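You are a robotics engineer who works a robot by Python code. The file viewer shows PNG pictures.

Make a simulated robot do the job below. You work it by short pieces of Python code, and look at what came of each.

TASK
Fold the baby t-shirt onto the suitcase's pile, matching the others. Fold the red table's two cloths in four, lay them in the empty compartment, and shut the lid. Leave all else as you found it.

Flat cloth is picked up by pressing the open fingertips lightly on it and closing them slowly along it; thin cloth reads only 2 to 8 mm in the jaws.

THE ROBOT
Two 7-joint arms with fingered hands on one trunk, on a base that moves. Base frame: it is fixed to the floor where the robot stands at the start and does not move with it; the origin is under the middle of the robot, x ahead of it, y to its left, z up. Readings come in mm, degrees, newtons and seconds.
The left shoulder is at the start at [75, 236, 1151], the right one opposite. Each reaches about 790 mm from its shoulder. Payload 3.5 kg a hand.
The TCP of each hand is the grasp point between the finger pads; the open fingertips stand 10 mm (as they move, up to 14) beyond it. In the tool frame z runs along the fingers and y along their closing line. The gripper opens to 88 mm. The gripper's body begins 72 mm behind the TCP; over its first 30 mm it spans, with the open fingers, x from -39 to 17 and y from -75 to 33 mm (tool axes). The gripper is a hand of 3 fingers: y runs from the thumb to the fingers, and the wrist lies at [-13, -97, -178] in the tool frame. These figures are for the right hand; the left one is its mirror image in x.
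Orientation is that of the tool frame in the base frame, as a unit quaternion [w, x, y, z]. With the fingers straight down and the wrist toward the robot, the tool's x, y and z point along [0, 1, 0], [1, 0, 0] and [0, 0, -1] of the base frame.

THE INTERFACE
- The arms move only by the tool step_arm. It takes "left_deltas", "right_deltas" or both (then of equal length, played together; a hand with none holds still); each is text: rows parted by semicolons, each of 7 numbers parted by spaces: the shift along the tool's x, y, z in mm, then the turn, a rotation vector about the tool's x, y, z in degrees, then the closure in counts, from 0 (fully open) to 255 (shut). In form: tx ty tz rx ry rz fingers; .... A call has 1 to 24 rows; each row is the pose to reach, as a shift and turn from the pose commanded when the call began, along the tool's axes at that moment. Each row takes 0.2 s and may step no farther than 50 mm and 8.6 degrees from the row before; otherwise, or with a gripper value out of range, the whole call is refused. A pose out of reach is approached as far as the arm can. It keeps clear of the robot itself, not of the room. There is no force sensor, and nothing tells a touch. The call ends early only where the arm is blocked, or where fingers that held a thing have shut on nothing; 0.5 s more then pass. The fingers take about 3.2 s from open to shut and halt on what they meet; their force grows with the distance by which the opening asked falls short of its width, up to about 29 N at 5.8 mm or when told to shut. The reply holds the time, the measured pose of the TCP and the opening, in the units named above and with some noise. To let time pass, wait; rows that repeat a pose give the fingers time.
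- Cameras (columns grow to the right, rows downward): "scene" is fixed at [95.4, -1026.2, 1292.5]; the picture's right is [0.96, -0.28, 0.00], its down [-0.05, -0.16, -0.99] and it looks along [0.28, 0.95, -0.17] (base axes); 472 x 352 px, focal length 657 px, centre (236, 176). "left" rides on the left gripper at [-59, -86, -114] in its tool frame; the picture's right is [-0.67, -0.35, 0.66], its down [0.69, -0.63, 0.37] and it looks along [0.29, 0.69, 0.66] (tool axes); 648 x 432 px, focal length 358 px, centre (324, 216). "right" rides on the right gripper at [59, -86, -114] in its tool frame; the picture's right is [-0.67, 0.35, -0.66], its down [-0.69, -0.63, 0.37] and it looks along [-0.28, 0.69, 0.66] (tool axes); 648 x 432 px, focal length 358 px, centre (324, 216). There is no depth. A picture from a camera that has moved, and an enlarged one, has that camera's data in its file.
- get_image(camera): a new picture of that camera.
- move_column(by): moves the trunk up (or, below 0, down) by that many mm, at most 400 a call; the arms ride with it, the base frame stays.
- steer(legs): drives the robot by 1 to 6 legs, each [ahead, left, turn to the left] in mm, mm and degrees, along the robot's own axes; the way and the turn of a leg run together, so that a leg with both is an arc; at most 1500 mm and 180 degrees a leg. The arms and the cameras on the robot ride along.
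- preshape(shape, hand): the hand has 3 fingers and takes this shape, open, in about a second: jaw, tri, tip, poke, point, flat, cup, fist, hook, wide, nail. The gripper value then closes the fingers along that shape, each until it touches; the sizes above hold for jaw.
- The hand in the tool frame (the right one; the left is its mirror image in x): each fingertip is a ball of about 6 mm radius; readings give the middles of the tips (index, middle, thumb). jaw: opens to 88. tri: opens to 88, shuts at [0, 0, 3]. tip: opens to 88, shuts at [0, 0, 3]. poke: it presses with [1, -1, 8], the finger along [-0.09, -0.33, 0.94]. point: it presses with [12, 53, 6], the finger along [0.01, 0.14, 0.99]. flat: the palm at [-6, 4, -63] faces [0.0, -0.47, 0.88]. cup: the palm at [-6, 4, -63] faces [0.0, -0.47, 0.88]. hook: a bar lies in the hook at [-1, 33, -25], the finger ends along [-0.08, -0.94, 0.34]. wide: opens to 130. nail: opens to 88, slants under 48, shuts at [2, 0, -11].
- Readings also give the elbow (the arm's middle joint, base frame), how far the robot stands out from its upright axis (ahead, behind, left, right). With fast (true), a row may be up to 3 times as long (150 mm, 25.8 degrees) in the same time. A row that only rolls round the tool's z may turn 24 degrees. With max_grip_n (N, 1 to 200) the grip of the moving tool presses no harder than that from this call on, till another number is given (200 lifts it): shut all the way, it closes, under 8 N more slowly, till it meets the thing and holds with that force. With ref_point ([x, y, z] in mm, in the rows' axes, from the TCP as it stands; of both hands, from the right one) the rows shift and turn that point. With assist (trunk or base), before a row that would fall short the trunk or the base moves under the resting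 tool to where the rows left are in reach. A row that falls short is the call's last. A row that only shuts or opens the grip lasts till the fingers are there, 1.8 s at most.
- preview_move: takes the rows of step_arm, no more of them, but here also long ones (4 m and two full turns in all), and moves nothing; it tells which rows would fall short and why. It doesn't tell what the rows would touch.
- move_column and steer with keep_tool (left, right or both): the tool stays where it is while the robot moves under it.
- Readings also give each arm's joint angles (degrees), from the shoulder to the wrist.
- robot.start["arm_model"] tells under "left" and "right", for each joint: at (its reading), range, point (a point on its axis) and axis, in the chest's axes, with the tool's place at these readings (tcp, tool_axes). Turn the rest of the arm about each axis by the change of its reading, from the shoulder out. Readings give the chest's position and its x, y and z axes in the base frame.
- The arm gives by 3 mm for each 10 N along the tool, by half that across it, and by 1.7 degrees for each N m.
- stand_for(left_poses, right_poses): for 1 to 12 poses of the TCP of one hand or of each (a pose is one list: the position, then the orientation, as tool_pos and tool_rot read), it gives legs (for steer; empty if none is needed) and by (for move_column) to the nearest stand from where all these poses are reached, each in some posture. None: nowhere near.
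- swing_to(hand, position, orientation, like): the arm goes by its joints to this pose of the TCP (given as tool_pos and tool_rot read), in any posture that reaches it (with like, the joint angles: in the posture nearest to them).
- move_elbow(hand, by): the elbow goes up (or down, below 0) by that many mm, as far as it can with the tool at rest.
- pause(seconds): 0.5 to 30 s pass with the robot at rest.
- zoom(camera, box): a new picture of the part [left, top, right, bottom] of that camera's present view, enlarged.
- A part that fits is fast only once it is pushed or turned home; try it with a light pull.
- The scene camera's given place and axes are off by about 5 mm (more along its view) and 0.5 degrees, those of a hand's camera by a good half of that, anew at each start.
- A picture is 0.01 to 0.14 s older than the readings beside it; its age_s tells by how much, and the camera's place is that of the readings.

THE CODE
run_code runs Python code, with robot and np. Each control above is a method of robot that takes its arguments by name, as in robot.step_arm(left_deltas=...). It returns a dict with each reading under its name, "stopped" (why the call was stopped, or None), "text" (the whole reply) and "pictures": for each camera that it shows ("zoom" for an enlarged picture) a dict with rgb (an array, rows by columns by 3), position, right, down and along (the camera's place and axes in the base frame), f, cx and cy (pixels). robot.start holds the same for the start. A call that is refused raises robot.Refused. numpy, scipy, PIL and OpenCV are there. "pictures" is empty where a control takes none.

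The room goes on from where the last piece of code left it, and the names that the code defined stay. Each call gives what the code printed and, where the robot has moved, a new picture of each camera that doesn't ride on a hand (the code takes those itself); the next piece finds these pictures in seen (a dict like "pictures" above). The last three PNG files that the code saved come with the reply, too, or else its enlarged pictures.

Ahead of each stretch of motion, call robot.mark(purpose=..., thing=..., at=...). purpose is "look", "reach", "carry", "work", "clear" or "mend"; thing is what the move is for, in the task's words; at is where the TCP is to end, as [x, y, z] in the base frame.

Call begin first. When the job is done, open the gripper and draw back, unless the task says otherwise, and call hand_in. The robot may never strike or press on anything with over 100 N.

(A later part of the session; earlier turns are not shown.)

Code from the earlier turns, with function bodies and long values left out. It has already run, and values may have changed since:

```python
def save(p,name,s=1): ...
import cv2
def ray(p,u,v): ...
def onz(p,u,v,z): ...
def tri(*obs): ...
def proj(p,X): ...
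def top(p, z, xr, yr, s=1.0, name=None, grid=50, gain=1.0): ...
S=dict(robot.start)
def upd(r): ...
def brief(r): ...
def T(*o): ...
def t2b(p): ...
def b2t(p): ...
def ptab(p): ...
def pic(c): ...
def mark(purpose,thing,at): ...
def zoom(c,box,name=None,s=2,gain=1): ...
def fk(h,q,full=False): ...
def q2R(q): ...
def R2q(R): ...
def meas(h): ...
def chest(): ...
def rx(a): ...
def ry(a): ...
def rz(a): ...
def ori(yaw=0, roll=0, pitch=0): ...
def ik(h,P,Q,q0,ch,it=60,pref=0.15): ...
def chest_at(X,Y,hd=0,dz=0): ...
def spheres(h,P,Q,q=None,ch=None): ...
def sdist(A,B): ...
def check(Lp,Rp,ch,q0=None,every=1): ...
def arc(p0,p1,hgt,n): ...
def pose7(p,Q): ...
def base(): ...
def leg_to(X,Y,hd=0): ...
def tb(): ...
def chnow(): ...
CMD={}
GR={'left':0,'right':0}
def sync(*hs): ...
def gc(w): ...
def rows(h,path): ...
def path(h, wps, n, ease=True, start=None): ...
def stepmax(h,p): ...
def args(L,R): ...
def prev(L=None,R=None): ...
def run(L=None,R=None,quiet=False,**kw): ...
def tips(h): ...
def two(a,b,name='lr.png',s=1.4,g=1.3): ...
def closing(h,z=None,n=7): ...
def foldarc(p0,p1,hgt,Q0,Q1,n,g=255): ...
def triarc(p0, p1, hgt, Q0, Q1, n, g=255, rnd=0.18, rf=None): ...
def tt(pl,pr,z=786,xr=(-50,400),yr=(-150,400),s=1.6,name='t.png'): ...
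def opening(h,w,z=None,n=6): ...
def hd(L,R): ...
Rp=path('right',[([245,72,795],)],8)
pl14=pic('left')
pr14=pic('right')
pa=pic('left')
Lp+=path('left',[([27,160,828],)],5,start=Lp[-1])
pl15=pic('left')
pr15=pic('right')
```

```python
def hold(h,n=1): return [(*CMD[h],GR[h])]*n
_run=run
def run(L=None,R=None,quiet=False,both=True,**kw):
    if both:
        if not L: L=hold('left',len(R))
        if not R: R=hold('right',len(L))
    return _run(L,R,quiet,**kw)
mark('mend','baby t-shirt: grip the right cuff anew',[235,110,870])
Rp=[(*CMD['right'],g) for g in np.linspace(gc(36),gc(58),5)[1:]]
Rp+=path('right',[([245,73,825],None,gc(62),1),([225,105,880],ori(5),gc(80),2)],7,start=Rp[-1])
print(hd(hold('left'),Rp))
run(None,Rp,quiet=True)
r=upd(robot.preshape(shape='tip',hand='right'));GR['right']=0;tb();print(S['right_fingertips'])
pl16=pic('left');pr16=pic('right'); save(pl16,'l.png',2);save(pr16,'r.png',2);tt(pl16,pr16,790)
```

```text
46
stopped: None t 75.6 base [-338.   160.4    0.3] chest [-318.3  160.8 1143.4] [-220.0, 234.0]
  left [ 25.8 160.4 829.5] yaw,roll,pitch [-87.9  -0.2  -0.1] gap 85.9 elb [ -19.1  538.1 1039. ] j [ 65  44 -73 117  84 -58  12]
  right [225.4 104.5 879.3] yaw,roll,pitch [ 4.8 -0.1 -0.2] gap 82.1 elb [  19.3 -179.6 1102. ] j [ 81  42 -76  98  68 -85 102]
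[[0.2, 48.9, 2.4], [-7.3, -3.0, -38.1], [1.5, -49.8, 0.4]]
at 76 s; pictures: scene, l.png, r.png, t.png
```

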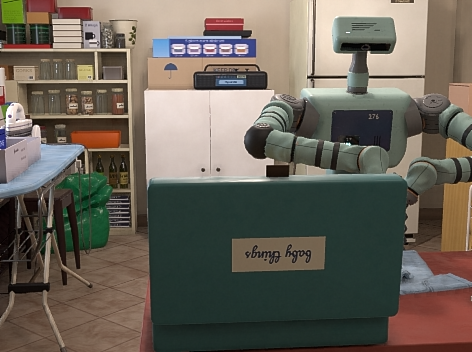

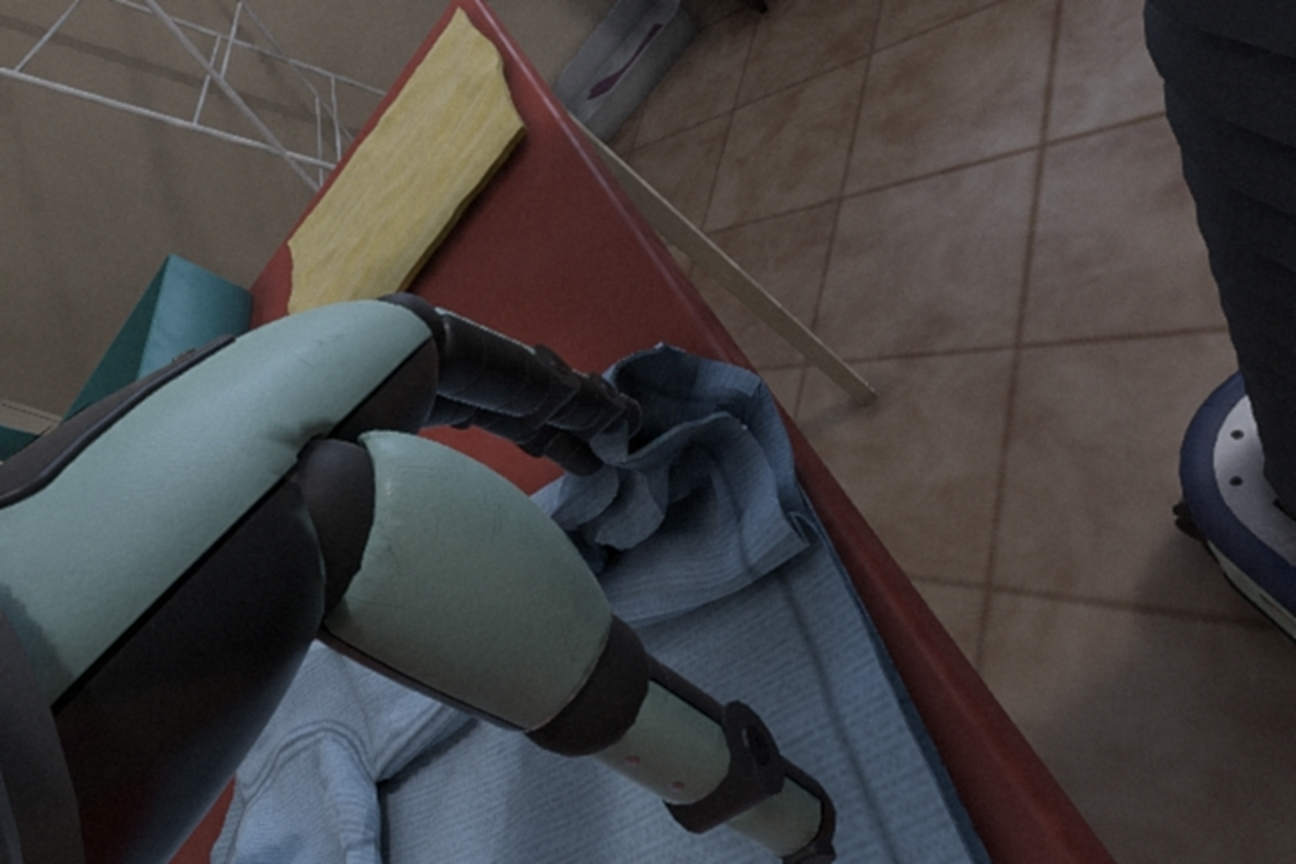

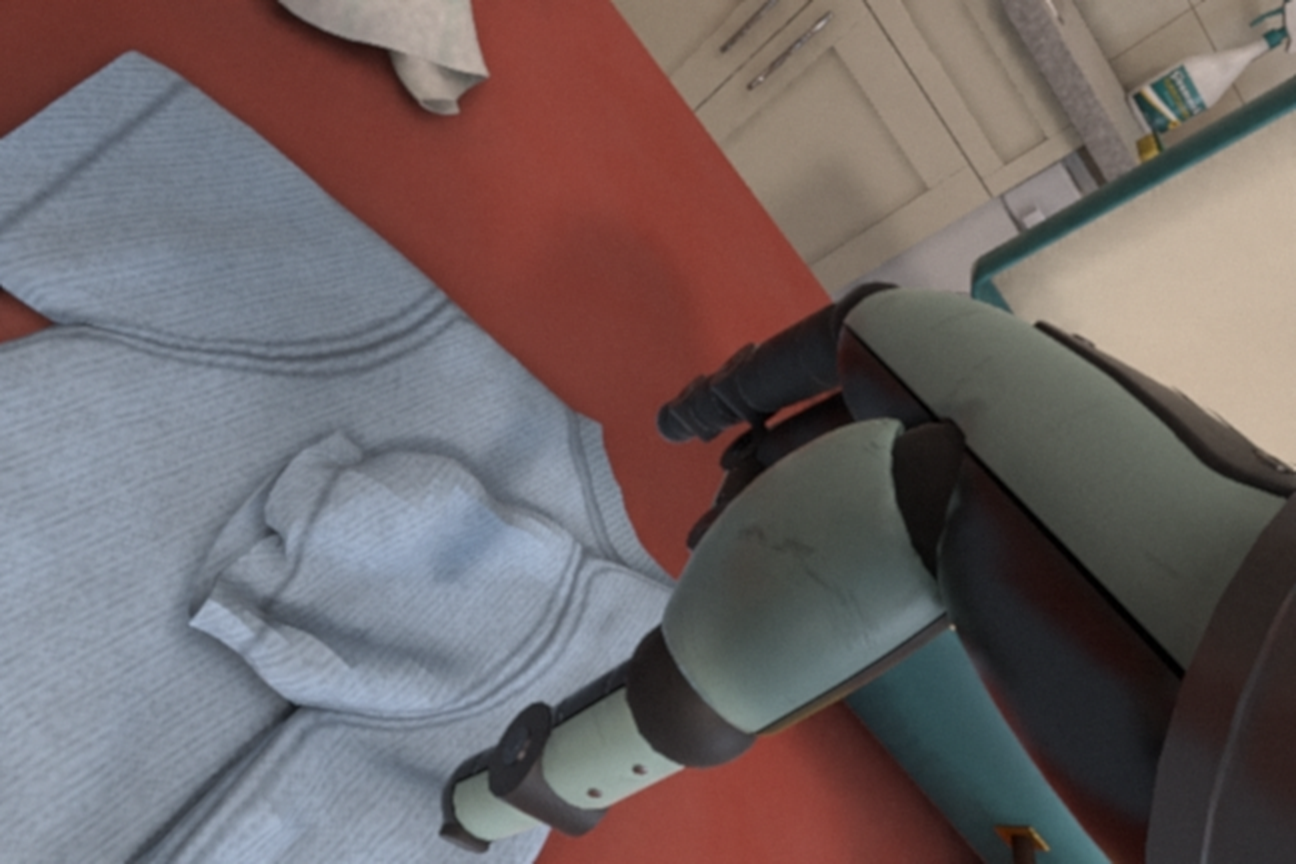

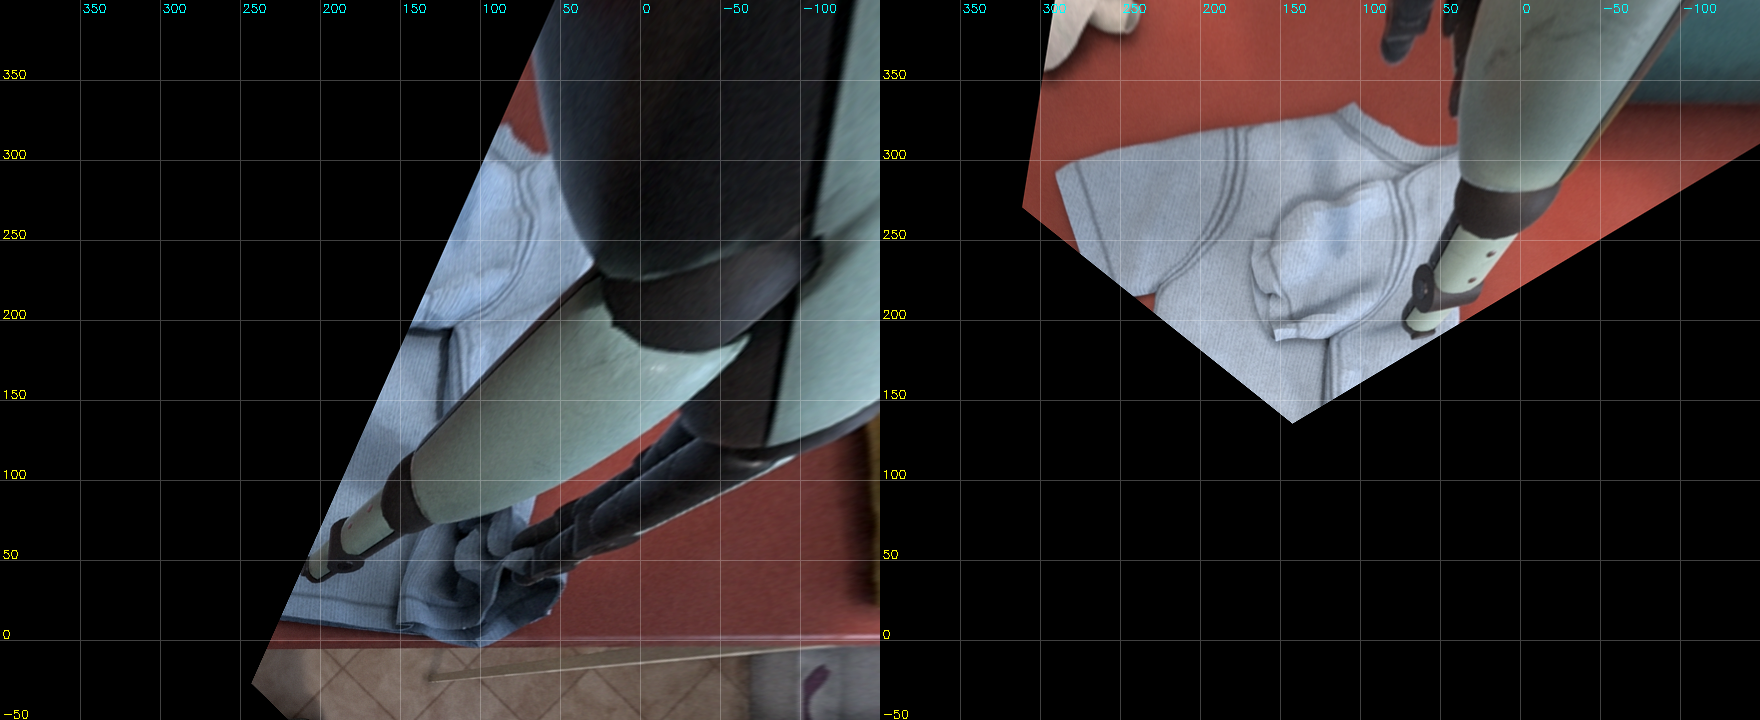

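```python
print(S['t'], CMD['left'][0], CMD['right'][0], GR)
mark('mend','baby t-shirt: shake the pleat out of the hem flap',[26,118,890])
Lp=path('left',[([27,140,868],),([26,118,890],)],8)
Rp=path('right',[([245,70,835],ori(-10),gc(60),2),([247,66,797],ori(-12),gc(56),1)],8)
print(stepmax('left',Lp),stepmax('right',Rp),hd(Lp,Rp))
run(Lp,Rp)
pl17=pic('left');pr17=pic('right'); save(pl17,'l.png',2);save(pr17,'r.png',2);tt(pl17,pr17,786)
```

```text
75.6 [ 27. 160. 828.] [225. 105. 880.] {'left': np.float64(0.0), 'right': 0}
(np.float64(12.097455880268296), np.float64(0.0)) (np.float64(14.96703374476652), np.float64(3.633478737759015)) 44
stopped: None t 78.7 base [-338.   160.4    0.3] chest [-317.9  160.7 1143. ] [-220.0, 234.0]
  left [ 25.2 118.6 891.2] yaw,roll,pitch [-87.9  -0.2  -0.3] gap 82.5 elb [  11.4  501.2 1076. ] j [ 76  40 -71 118  89 -63  22]
  right [247.6  65.7 796.6] yaw,roll,pitch [-12.3   0.    0.2] gap 61.9 elb [  12.7 -166.6 1058. ] j [ 74  37 -79  87  60 -85 115]
   err left [-0.8  0.6  1.2]   err right [ 0.6 -0.3 -0.4]
at 79 s; pictures: scene, l.png, r.png, t.png
```

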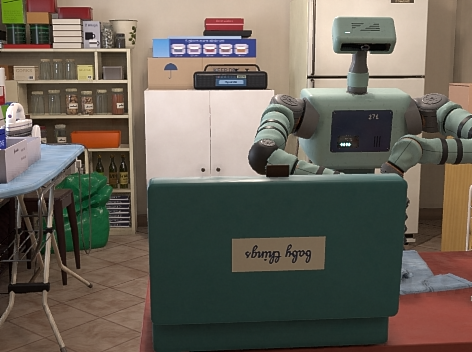

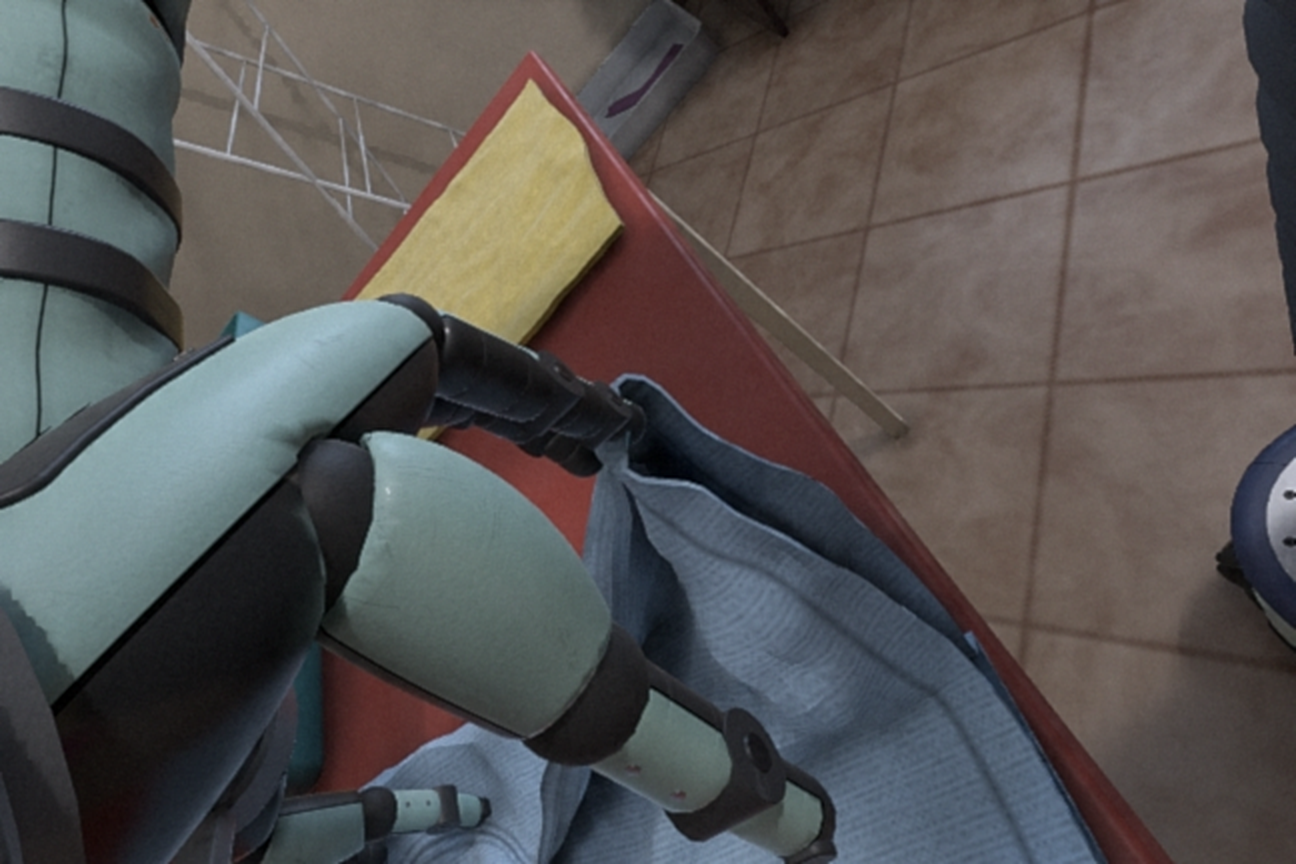

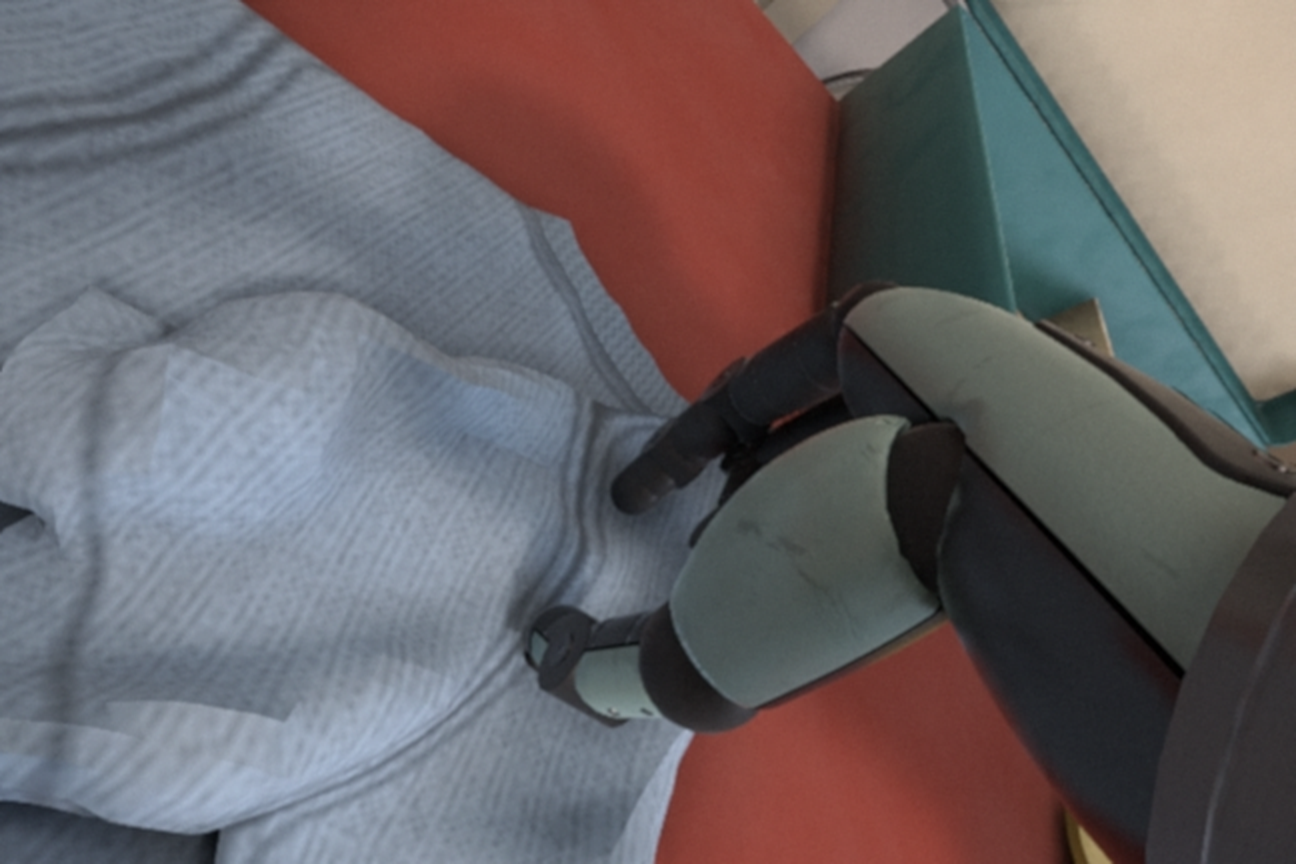

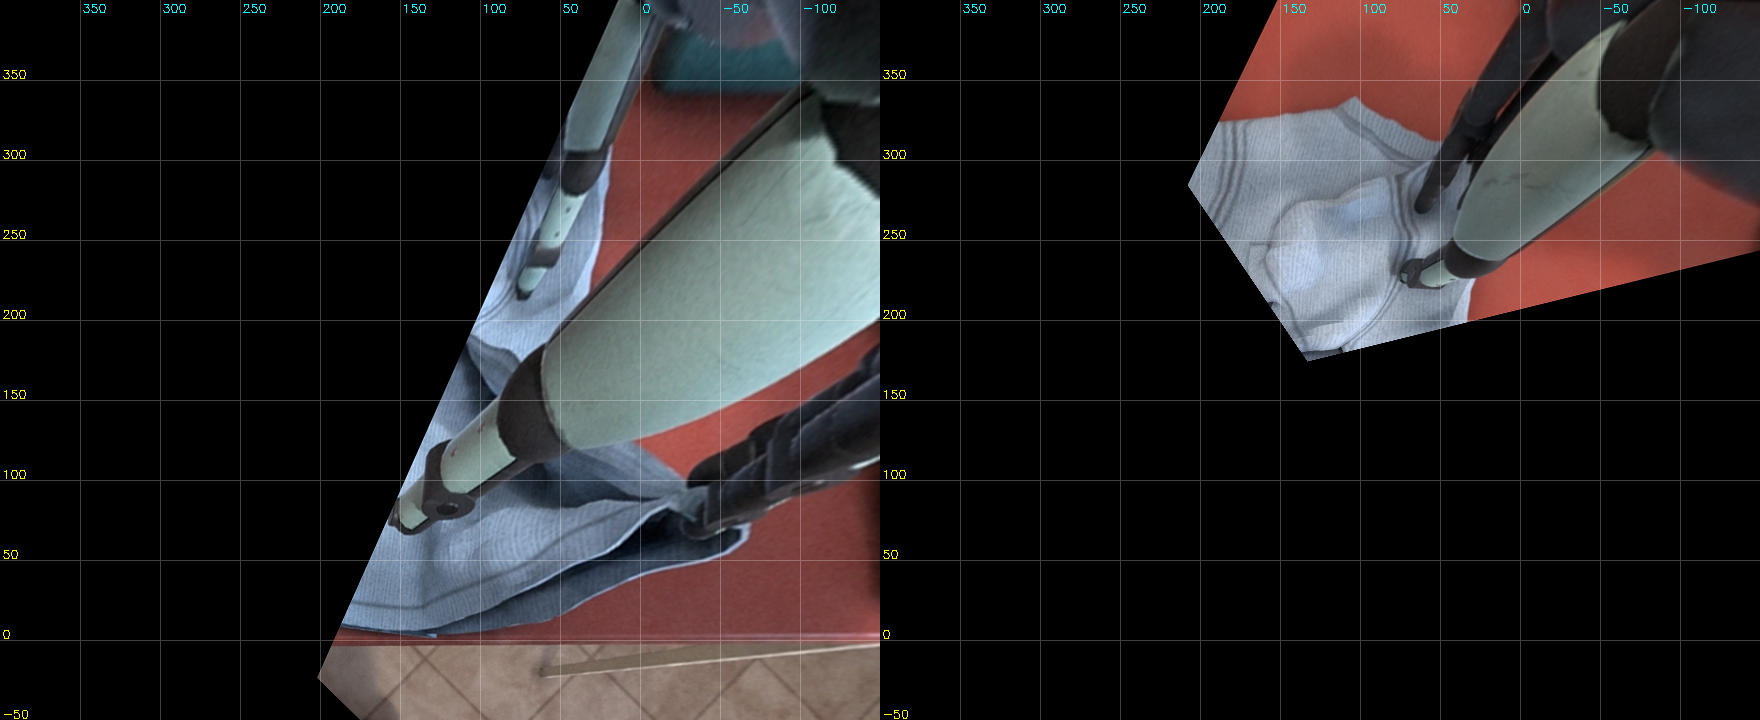

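```python
print(S['right_fingertips'])
off=np.array([3,49,2.])
Lp=path('left',[(np.array([20,42,862])+off,),(np.array([18,30,842])+off,)],6)
run(Lp,None,quiet=True)
pa=pic('left');save(pa,'l0.png',2)
Lp=path('left',[(np.array([19,60,847])+off,),(np.array([20,95,840])+off,),(np.array([20,114,822])+off,),(np.array([20,118,803])+off,)],12)
run(Lp,None)
pl18=pic('left');pr18=pic('right'); save(pl18,'l.png',2);tt(pa,pl18,786)
```

```text
[[0.7, 39.0, 3.8], [-6.5, -3.5, -40.0], [-0.1, -32.2, 2.4]]
stopped: None t 84.9 base [-338.   160.4    0.3] chest [-318.5  161.  1143.9] [-220.0, 234.0]
  left [ 21.6 167.9 806.5] yaw,roll,pitch [-87.9  -0.2  -0.1] gap 85.5 elb [ -28.3  543.5 1027. ] j [ 62  44 -74 116  81 -56   9]
  right [247.5  65.9 796.8] yaw,roll,pitch [-12.3   0.    0.2] gap 59.3 elb [  11.8 -166.8 1059. ] j [ 74  37 -79  86  60 -85 115]
   err left [-1.4  0.9  1.5]   err right [ 0.5 -0.1 -0.2]
at 85 s; pictures: scene, l0.png, l.png, t.png
```

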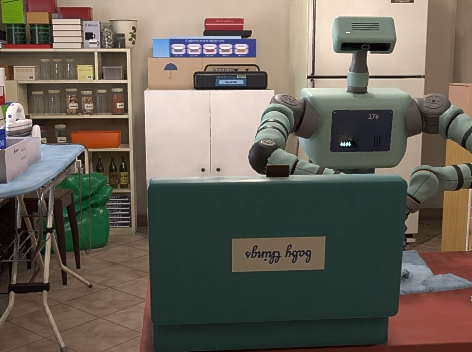

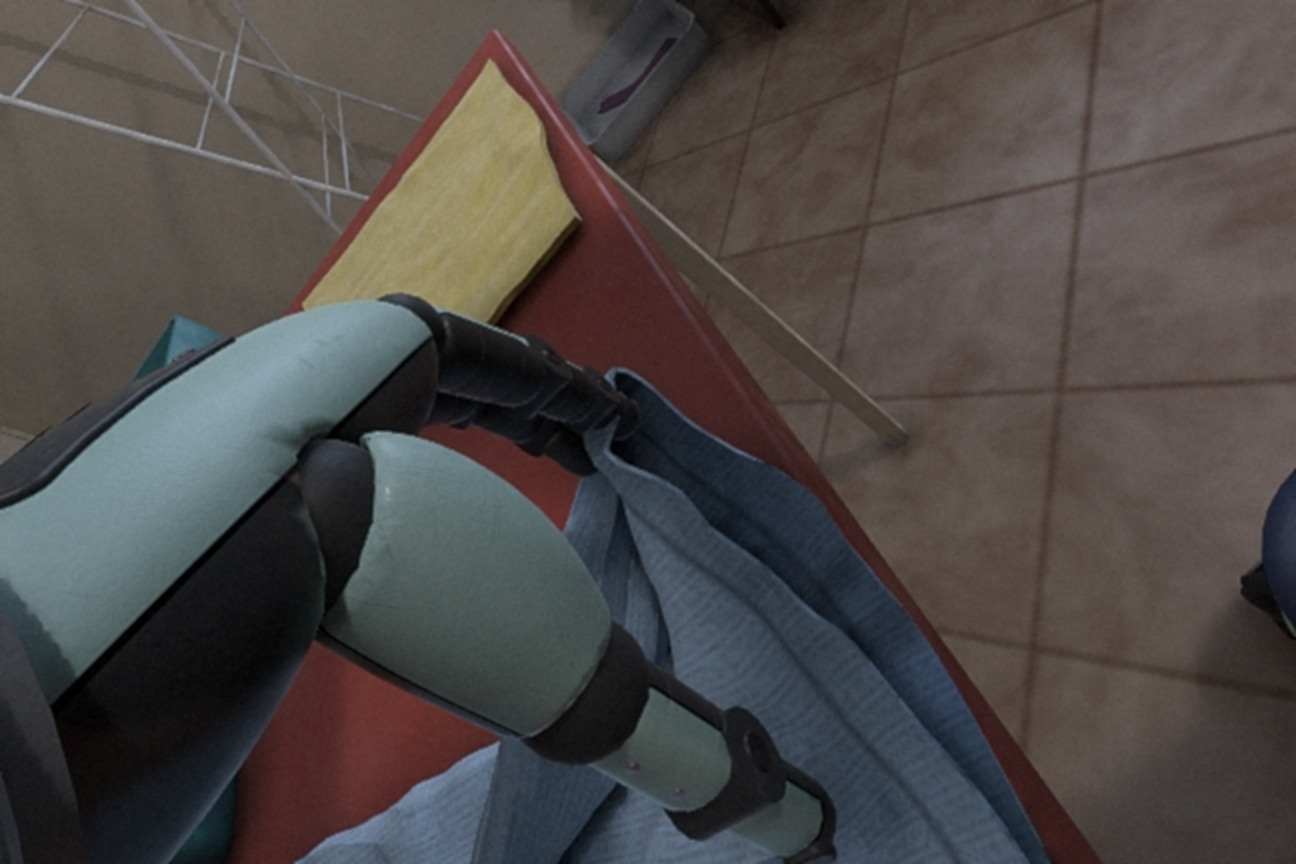

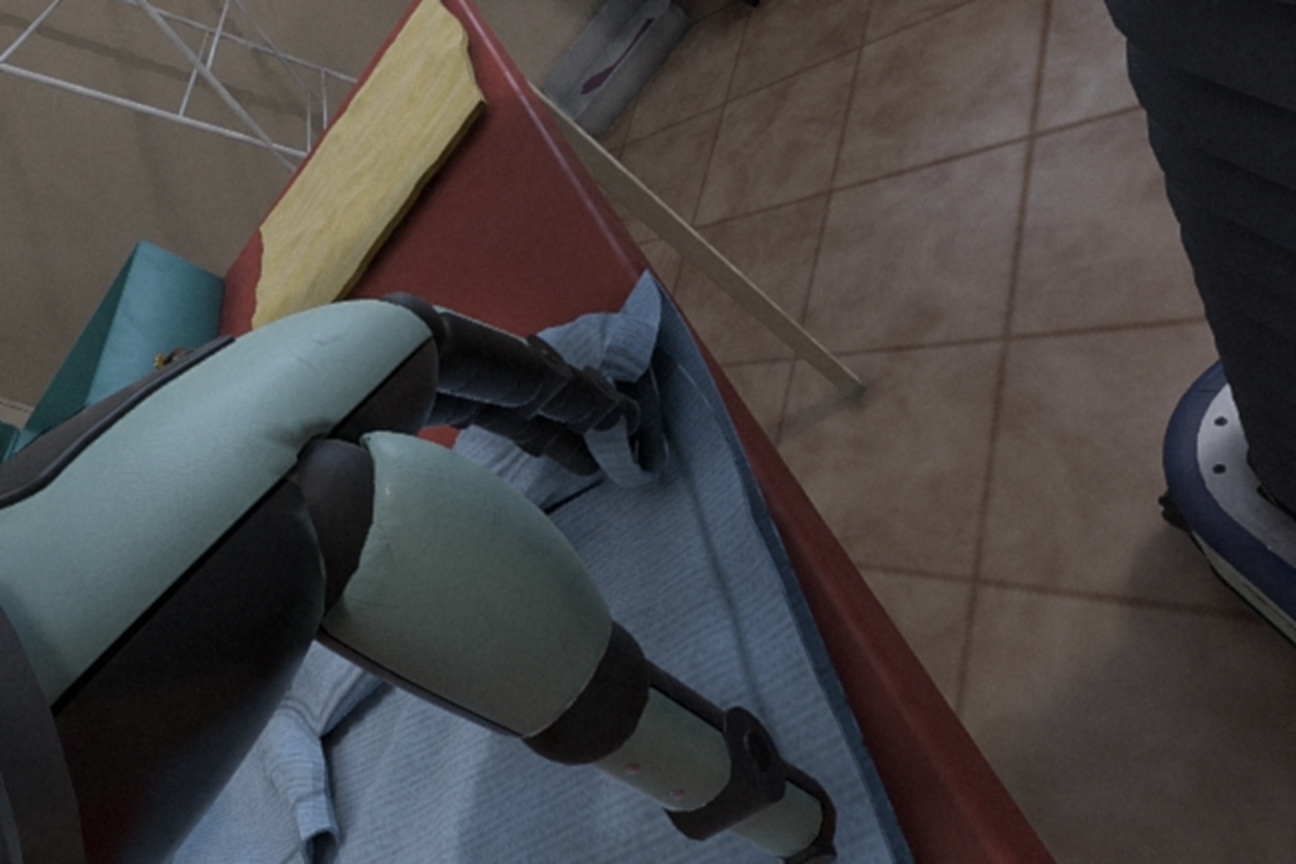

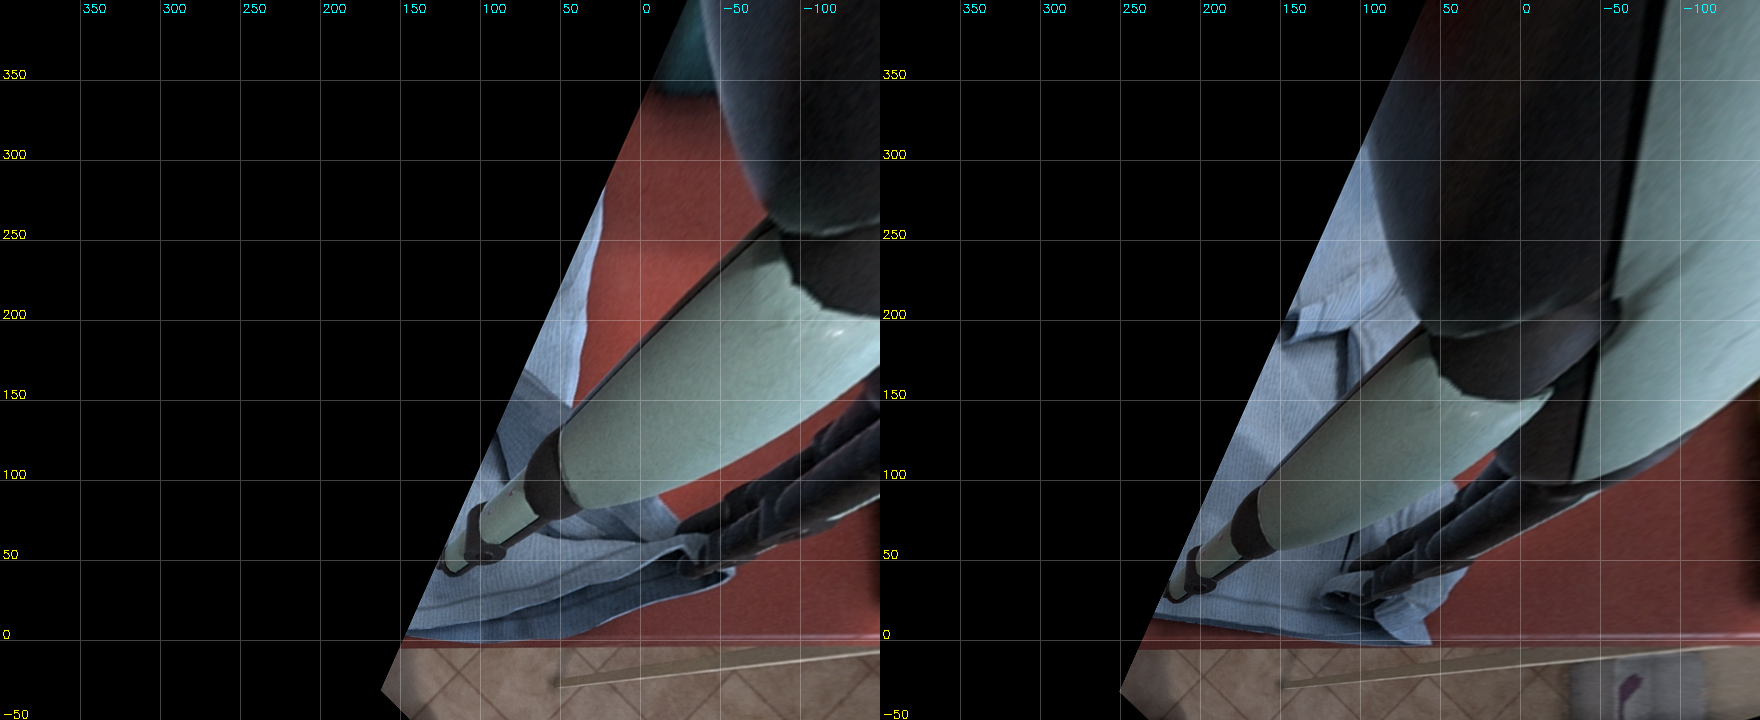

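```python
mark('mend','baby t-shirt: free the hem from the finger',[23,167,830])
r=upd(robot.preshape(shape='tip',hand='left'));GR['left']=0;tb();print(S['left_fingertips'],S['right_fingertips'])
zl=zoom('left',[250,130,430,290],'l0.png',gain=1.9)
Lp=path('left',[([23,167,830],)],4)
run(Lp,None)
zl=zoom('left',[250,130,430,290],'l.png',gain=1.9)
pr=pic('right'); im=pr['rgb'].copy()
for t in tips('right'):
    u,v=proj(pr,t); cv2.circle(im,(int(u),int(v)),4,(255,0,0),1)
save({'rgb':im},'r.png',2);print(S['right_fingertips'])
```

```text
stopped: None t 85.9 base [-338.   160.4    0.3] chest [-318.5  160.9 1143.9] [-220.0, 234.0]
  left [ 21.7 167.8 806.6] yaw,roll,pitch [-87.9  -0.2  -0.1] gap 88.2 elb [ -28.3  543.5 1027. ] j [ 62  44 -74 116  81 -56   9]
  right [247.5  65.9 796.7] yaw,roll,pitch [-12.3   0.    0.2] gap 59.3 elb [  11.8 -166.8 1059. ] j [ 74  37 -79  86  60 -85 115]
[[-0.3, 48.9, 2.0], [7.9, -2.3, -37.3], [-0.5, -49.3, 1.0]] [[-0.3, 33.8, 4.0], [-6.5, -3.5, -40.0], [0.4, -34.7, 3.3]]
stopped: None t 87.2 base [-338.   160.4    0.3] chest [-318.5  160.9 1143.9] [-220.0, 234.0]
  left [ 21.7 168.1 831. ] yaw,roll,pitch [-87.9  -0.2  -0.1] gap 88.2 elb [ -22.6  545.6 1042. ] j [ 65  46 -73 119  83 -58  12]
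  right [247.5  65.9 796.7] yaw,roll,pitch [-12.3   0.    0.2] gap 59.3 elb [  11.8 -166.8 1059. ] j [ 74  37 -79  86  60 -85 115]
   err left [-1.3  1.1  1. ]   err right [ 0.5 -0.1 -0.3]
[[-0.3, 33.8, 4.0], [-6.5, -3.5, -40.0], [0.4, -34.7, 3.3]]
at 87 s; pictures: scene, l0.png, l.png, r.png
```

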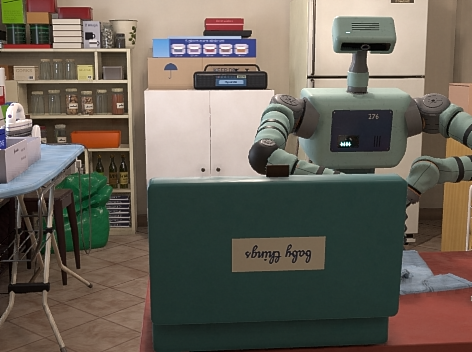

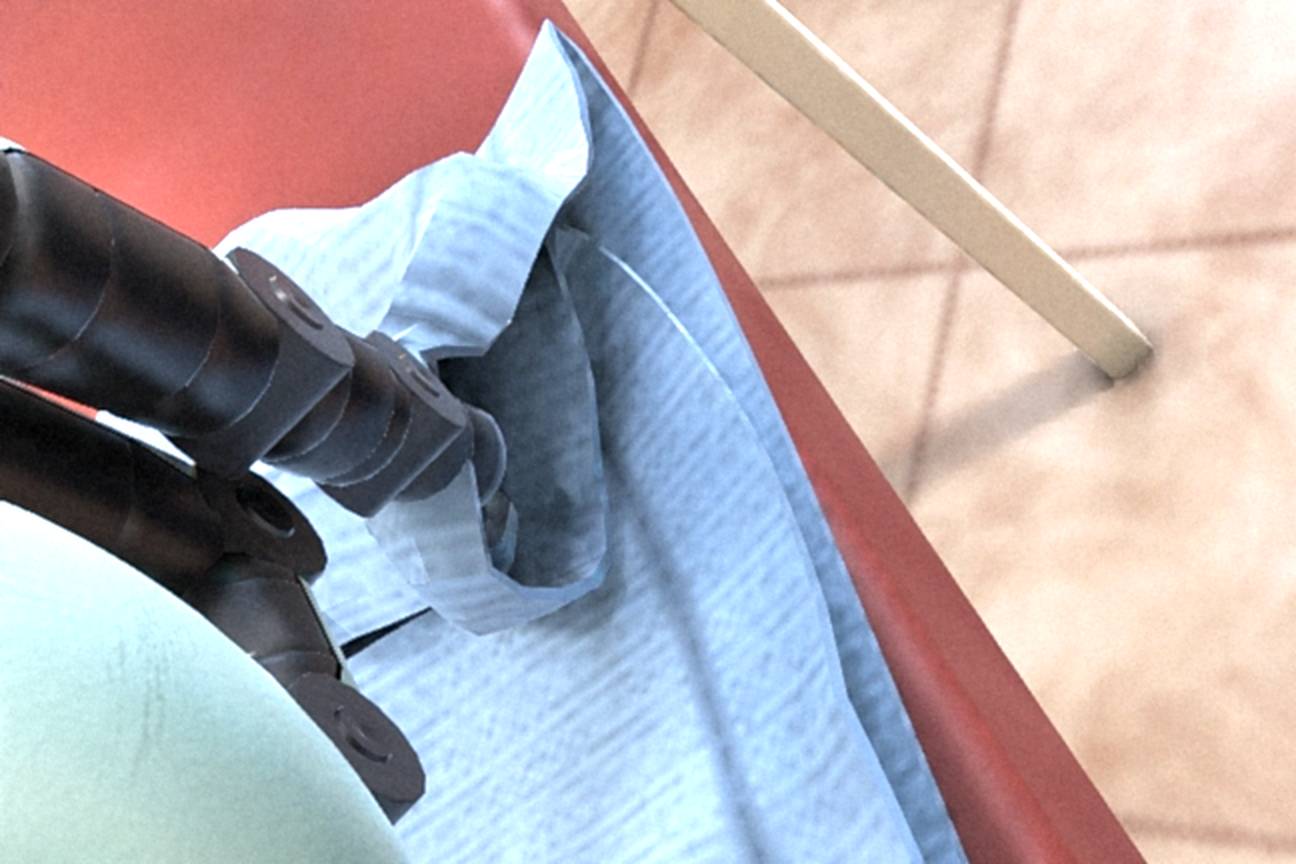

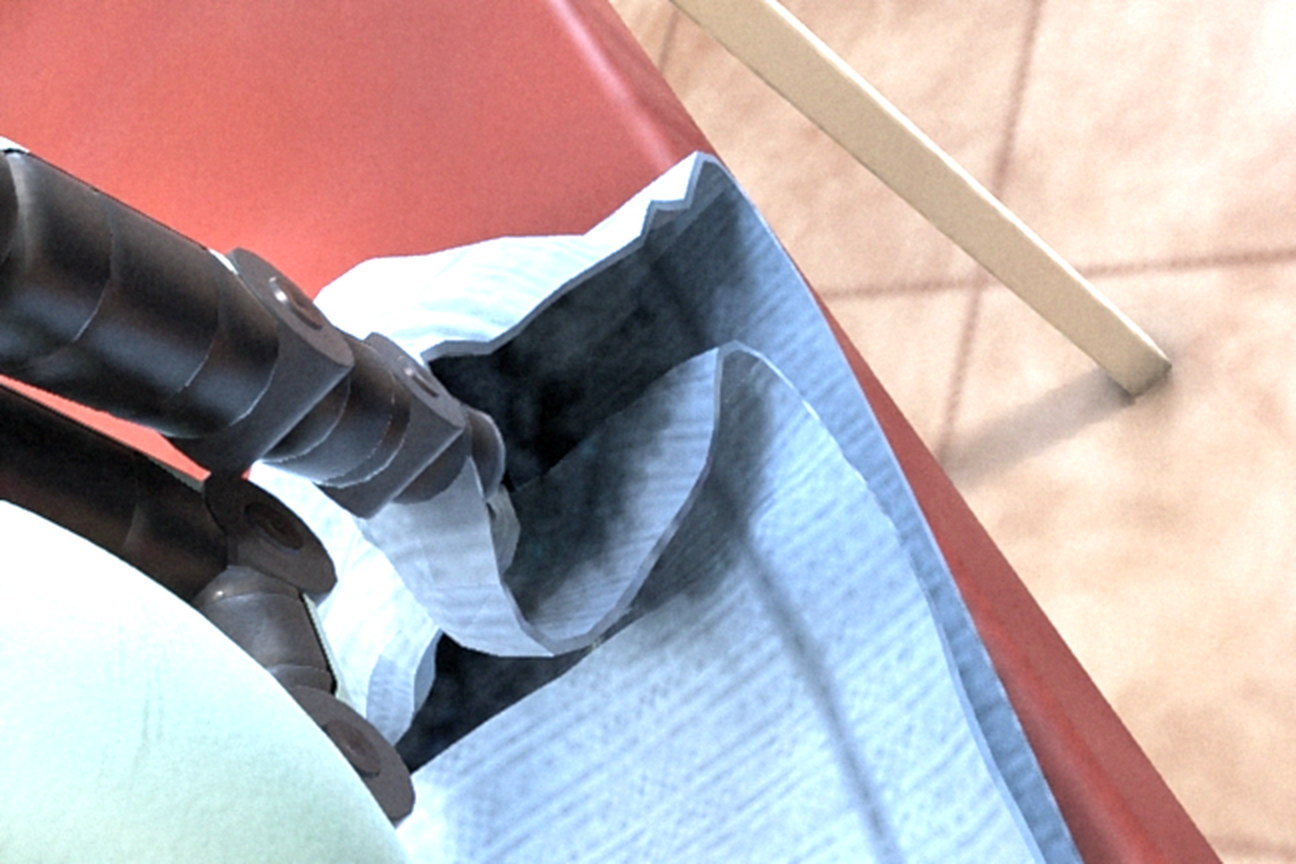

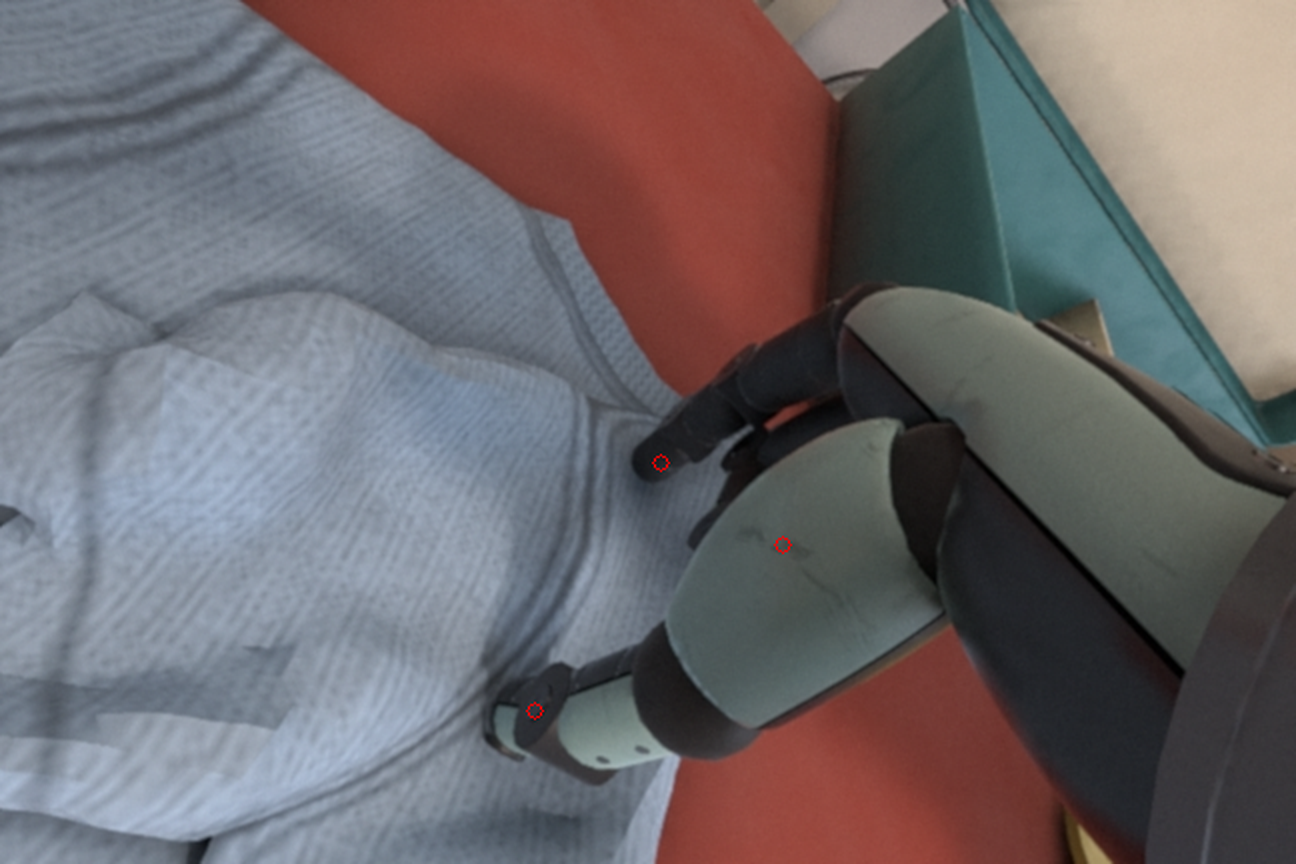

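```python
QL=ry(-28)@ori(-88); itip=np.array([-0.3,48.9,2.0])
QR=ori(80,0,20)
Lp=path('left',[(np.array([20,118,802])-QL@itip,QL)],14)
Rp=path('right',[([243,66,835],ori(0),gc(56),1.2),([110,70,850],ori(65,0,14),gc(10),6),([52,98,822],QR,255,2)],16)
print(stepmax('left',Lp),stepmax('right',Rp),hd(Lp,Rp),Lp[-1][0]); prev(Lp,Rp)
check([Lp[-1]],[(np.array([50,99,791]),QR)],chnow());
```

```text
(np.float64(2.5564110488045513), np.float64(2.6134111914636247)) (np.float64(20.750684939503827), np.float64(8.3168265412622)) 24 [ 17.8 166.9 803.1]
every row is in reach
left fingertips at the last pose, as now bent (base frame): [[922.0, 550.0, 803.0], [976.0, 554.0, 844.0], [1019.0, 535.0, 803.0]]
right fingertips at the last pose, as now bent (base frame): [[927.0, 509.0, 829.0], [878.0, 520.0, 858.0], [866.0, 532.0, 807.0]]
0 l e0 q[ 47  42 -71 129  39 -68  19] mg15 el[-74 551 959] | r e0 q[  73   60 -101  114    8    2   54] mg30 el[ -35 -273 1095] | d21
at 87 s; pictures: scene
```

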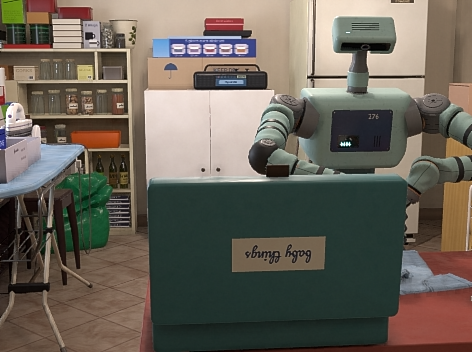

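```python
mark('mend','baby t-shirt: hold the flap down to free the finger',[49,100,791])
Rp+=path('right',[([49,100,791],QR,255)],4,start=Rp[-1])
run(Lp,Rp)
print(tips('right'),tips('left'))
pl19=pic('left');pr19=pic('right'); save(pl19,'l.png',2);save(pr19,'r.png',2)
```

```text
stopped: None t 91.8 base [-338.   160.4    0.3] chest [-319.   160.4 1143.2] [-220.0, 234.0]
  left [ 16.3 167.1 804.6] yaw,roll,pitch [-88.1  27.8   0.9] gap 84.4 elb [-69.6 551.8 973. ] j [ 50  43 -74 130  37 -67  22]
  right [ 49.   99.4 790.2] yaw,roll,pitch [79.7  0.1 19.9] gap 0.4 elb [ -36.3 -271.8 1099. ] j [  74   60 -102  114   49    2   14]
   err left [-1.5  0.2  1.5]   err right [-0.  -0.6 -0.8]
[[ 39.   77.8 793.4]
 [ 52.8  83.1 834.2]
 [ 55.  107.2 799.7]] [[ 18.4 121.5 802.3]
 [  4.9 171.5 844. ]
 [ 14.7 216.3 802.7]]
at 92 s; pictures: scene, l.png, r.png
```

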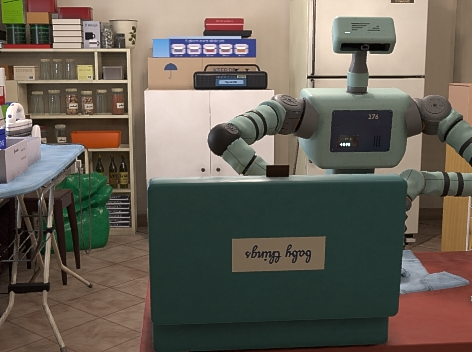

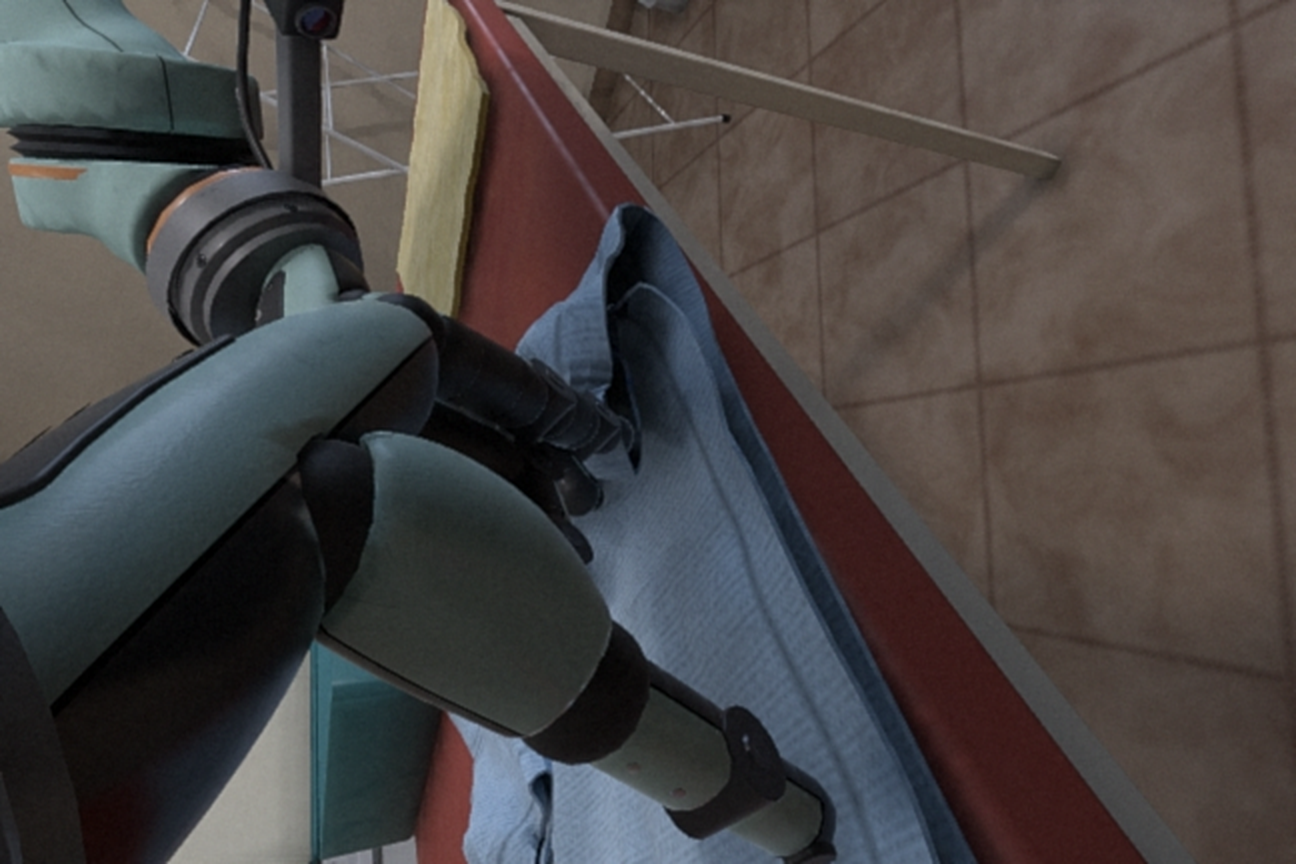

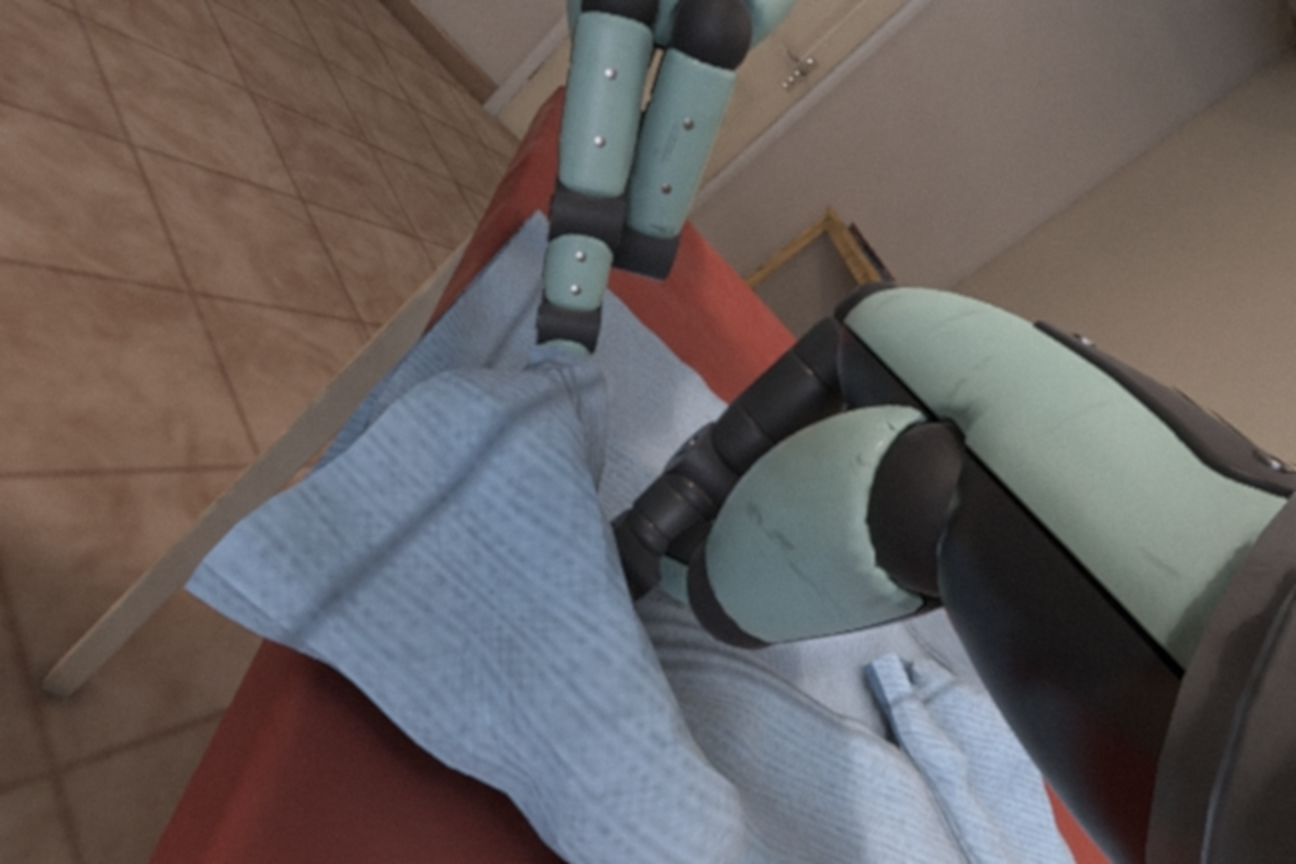

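```python
Rp=path('right',[([49,100,806],QR,255,1),([49,100,808],QR,gc(12),2)],6)+[(np.array([49,100,808.]),QR,gc(12))]*2
run(None,Rp,quiet=True); print(S['right_fingertips'],S['right_finger_gap'])
Rp=path('right',[([47,98,790],QR)],5)
run(None,Rp); print(S['right_fingertips'],tips('right'))
pr=pic('right');save(pr,'r0.png',2)
```

```text
[[1.1, 12.1, 4.3], [-7.2, -4.8, -39.0], [0.1, -12.9, 1.6]] 11.4
stopped: None t 95.6 base [-338.   160.4    0.3] chest [-320.   160.1 1143.3] [-220.0, 234.0]
  left [ 15.9 166.9 804.6] yaw,roll,pitch [-88.1  27.9   1. ] gap 88.2 elb [-69.6 551.8 973. ] j [ 50  43 -74 130  37 -66  22]
  right [ 47.2  97.2 793.9] yaw,roll,pitch [79.8 -0.  20. ] gap 10.3 elb [ -37.1 -272.9 1103. ] j [  74   60 -103  115   49    2   14]
   err left [-1.9  0.   1.5]   err right [ 0.2 -0.8  3.9]
[[1.1, 12.1, 4.3], [-7.2, -4.8, -39.0], [0.0, -7.5, 0.5]] [[ 48.4 110.  794. ]
 [ 51.1  78.4 828.9]
 [ 46.   90.4 790.9]]
at 96 s; pictures: scene, r0.png
```

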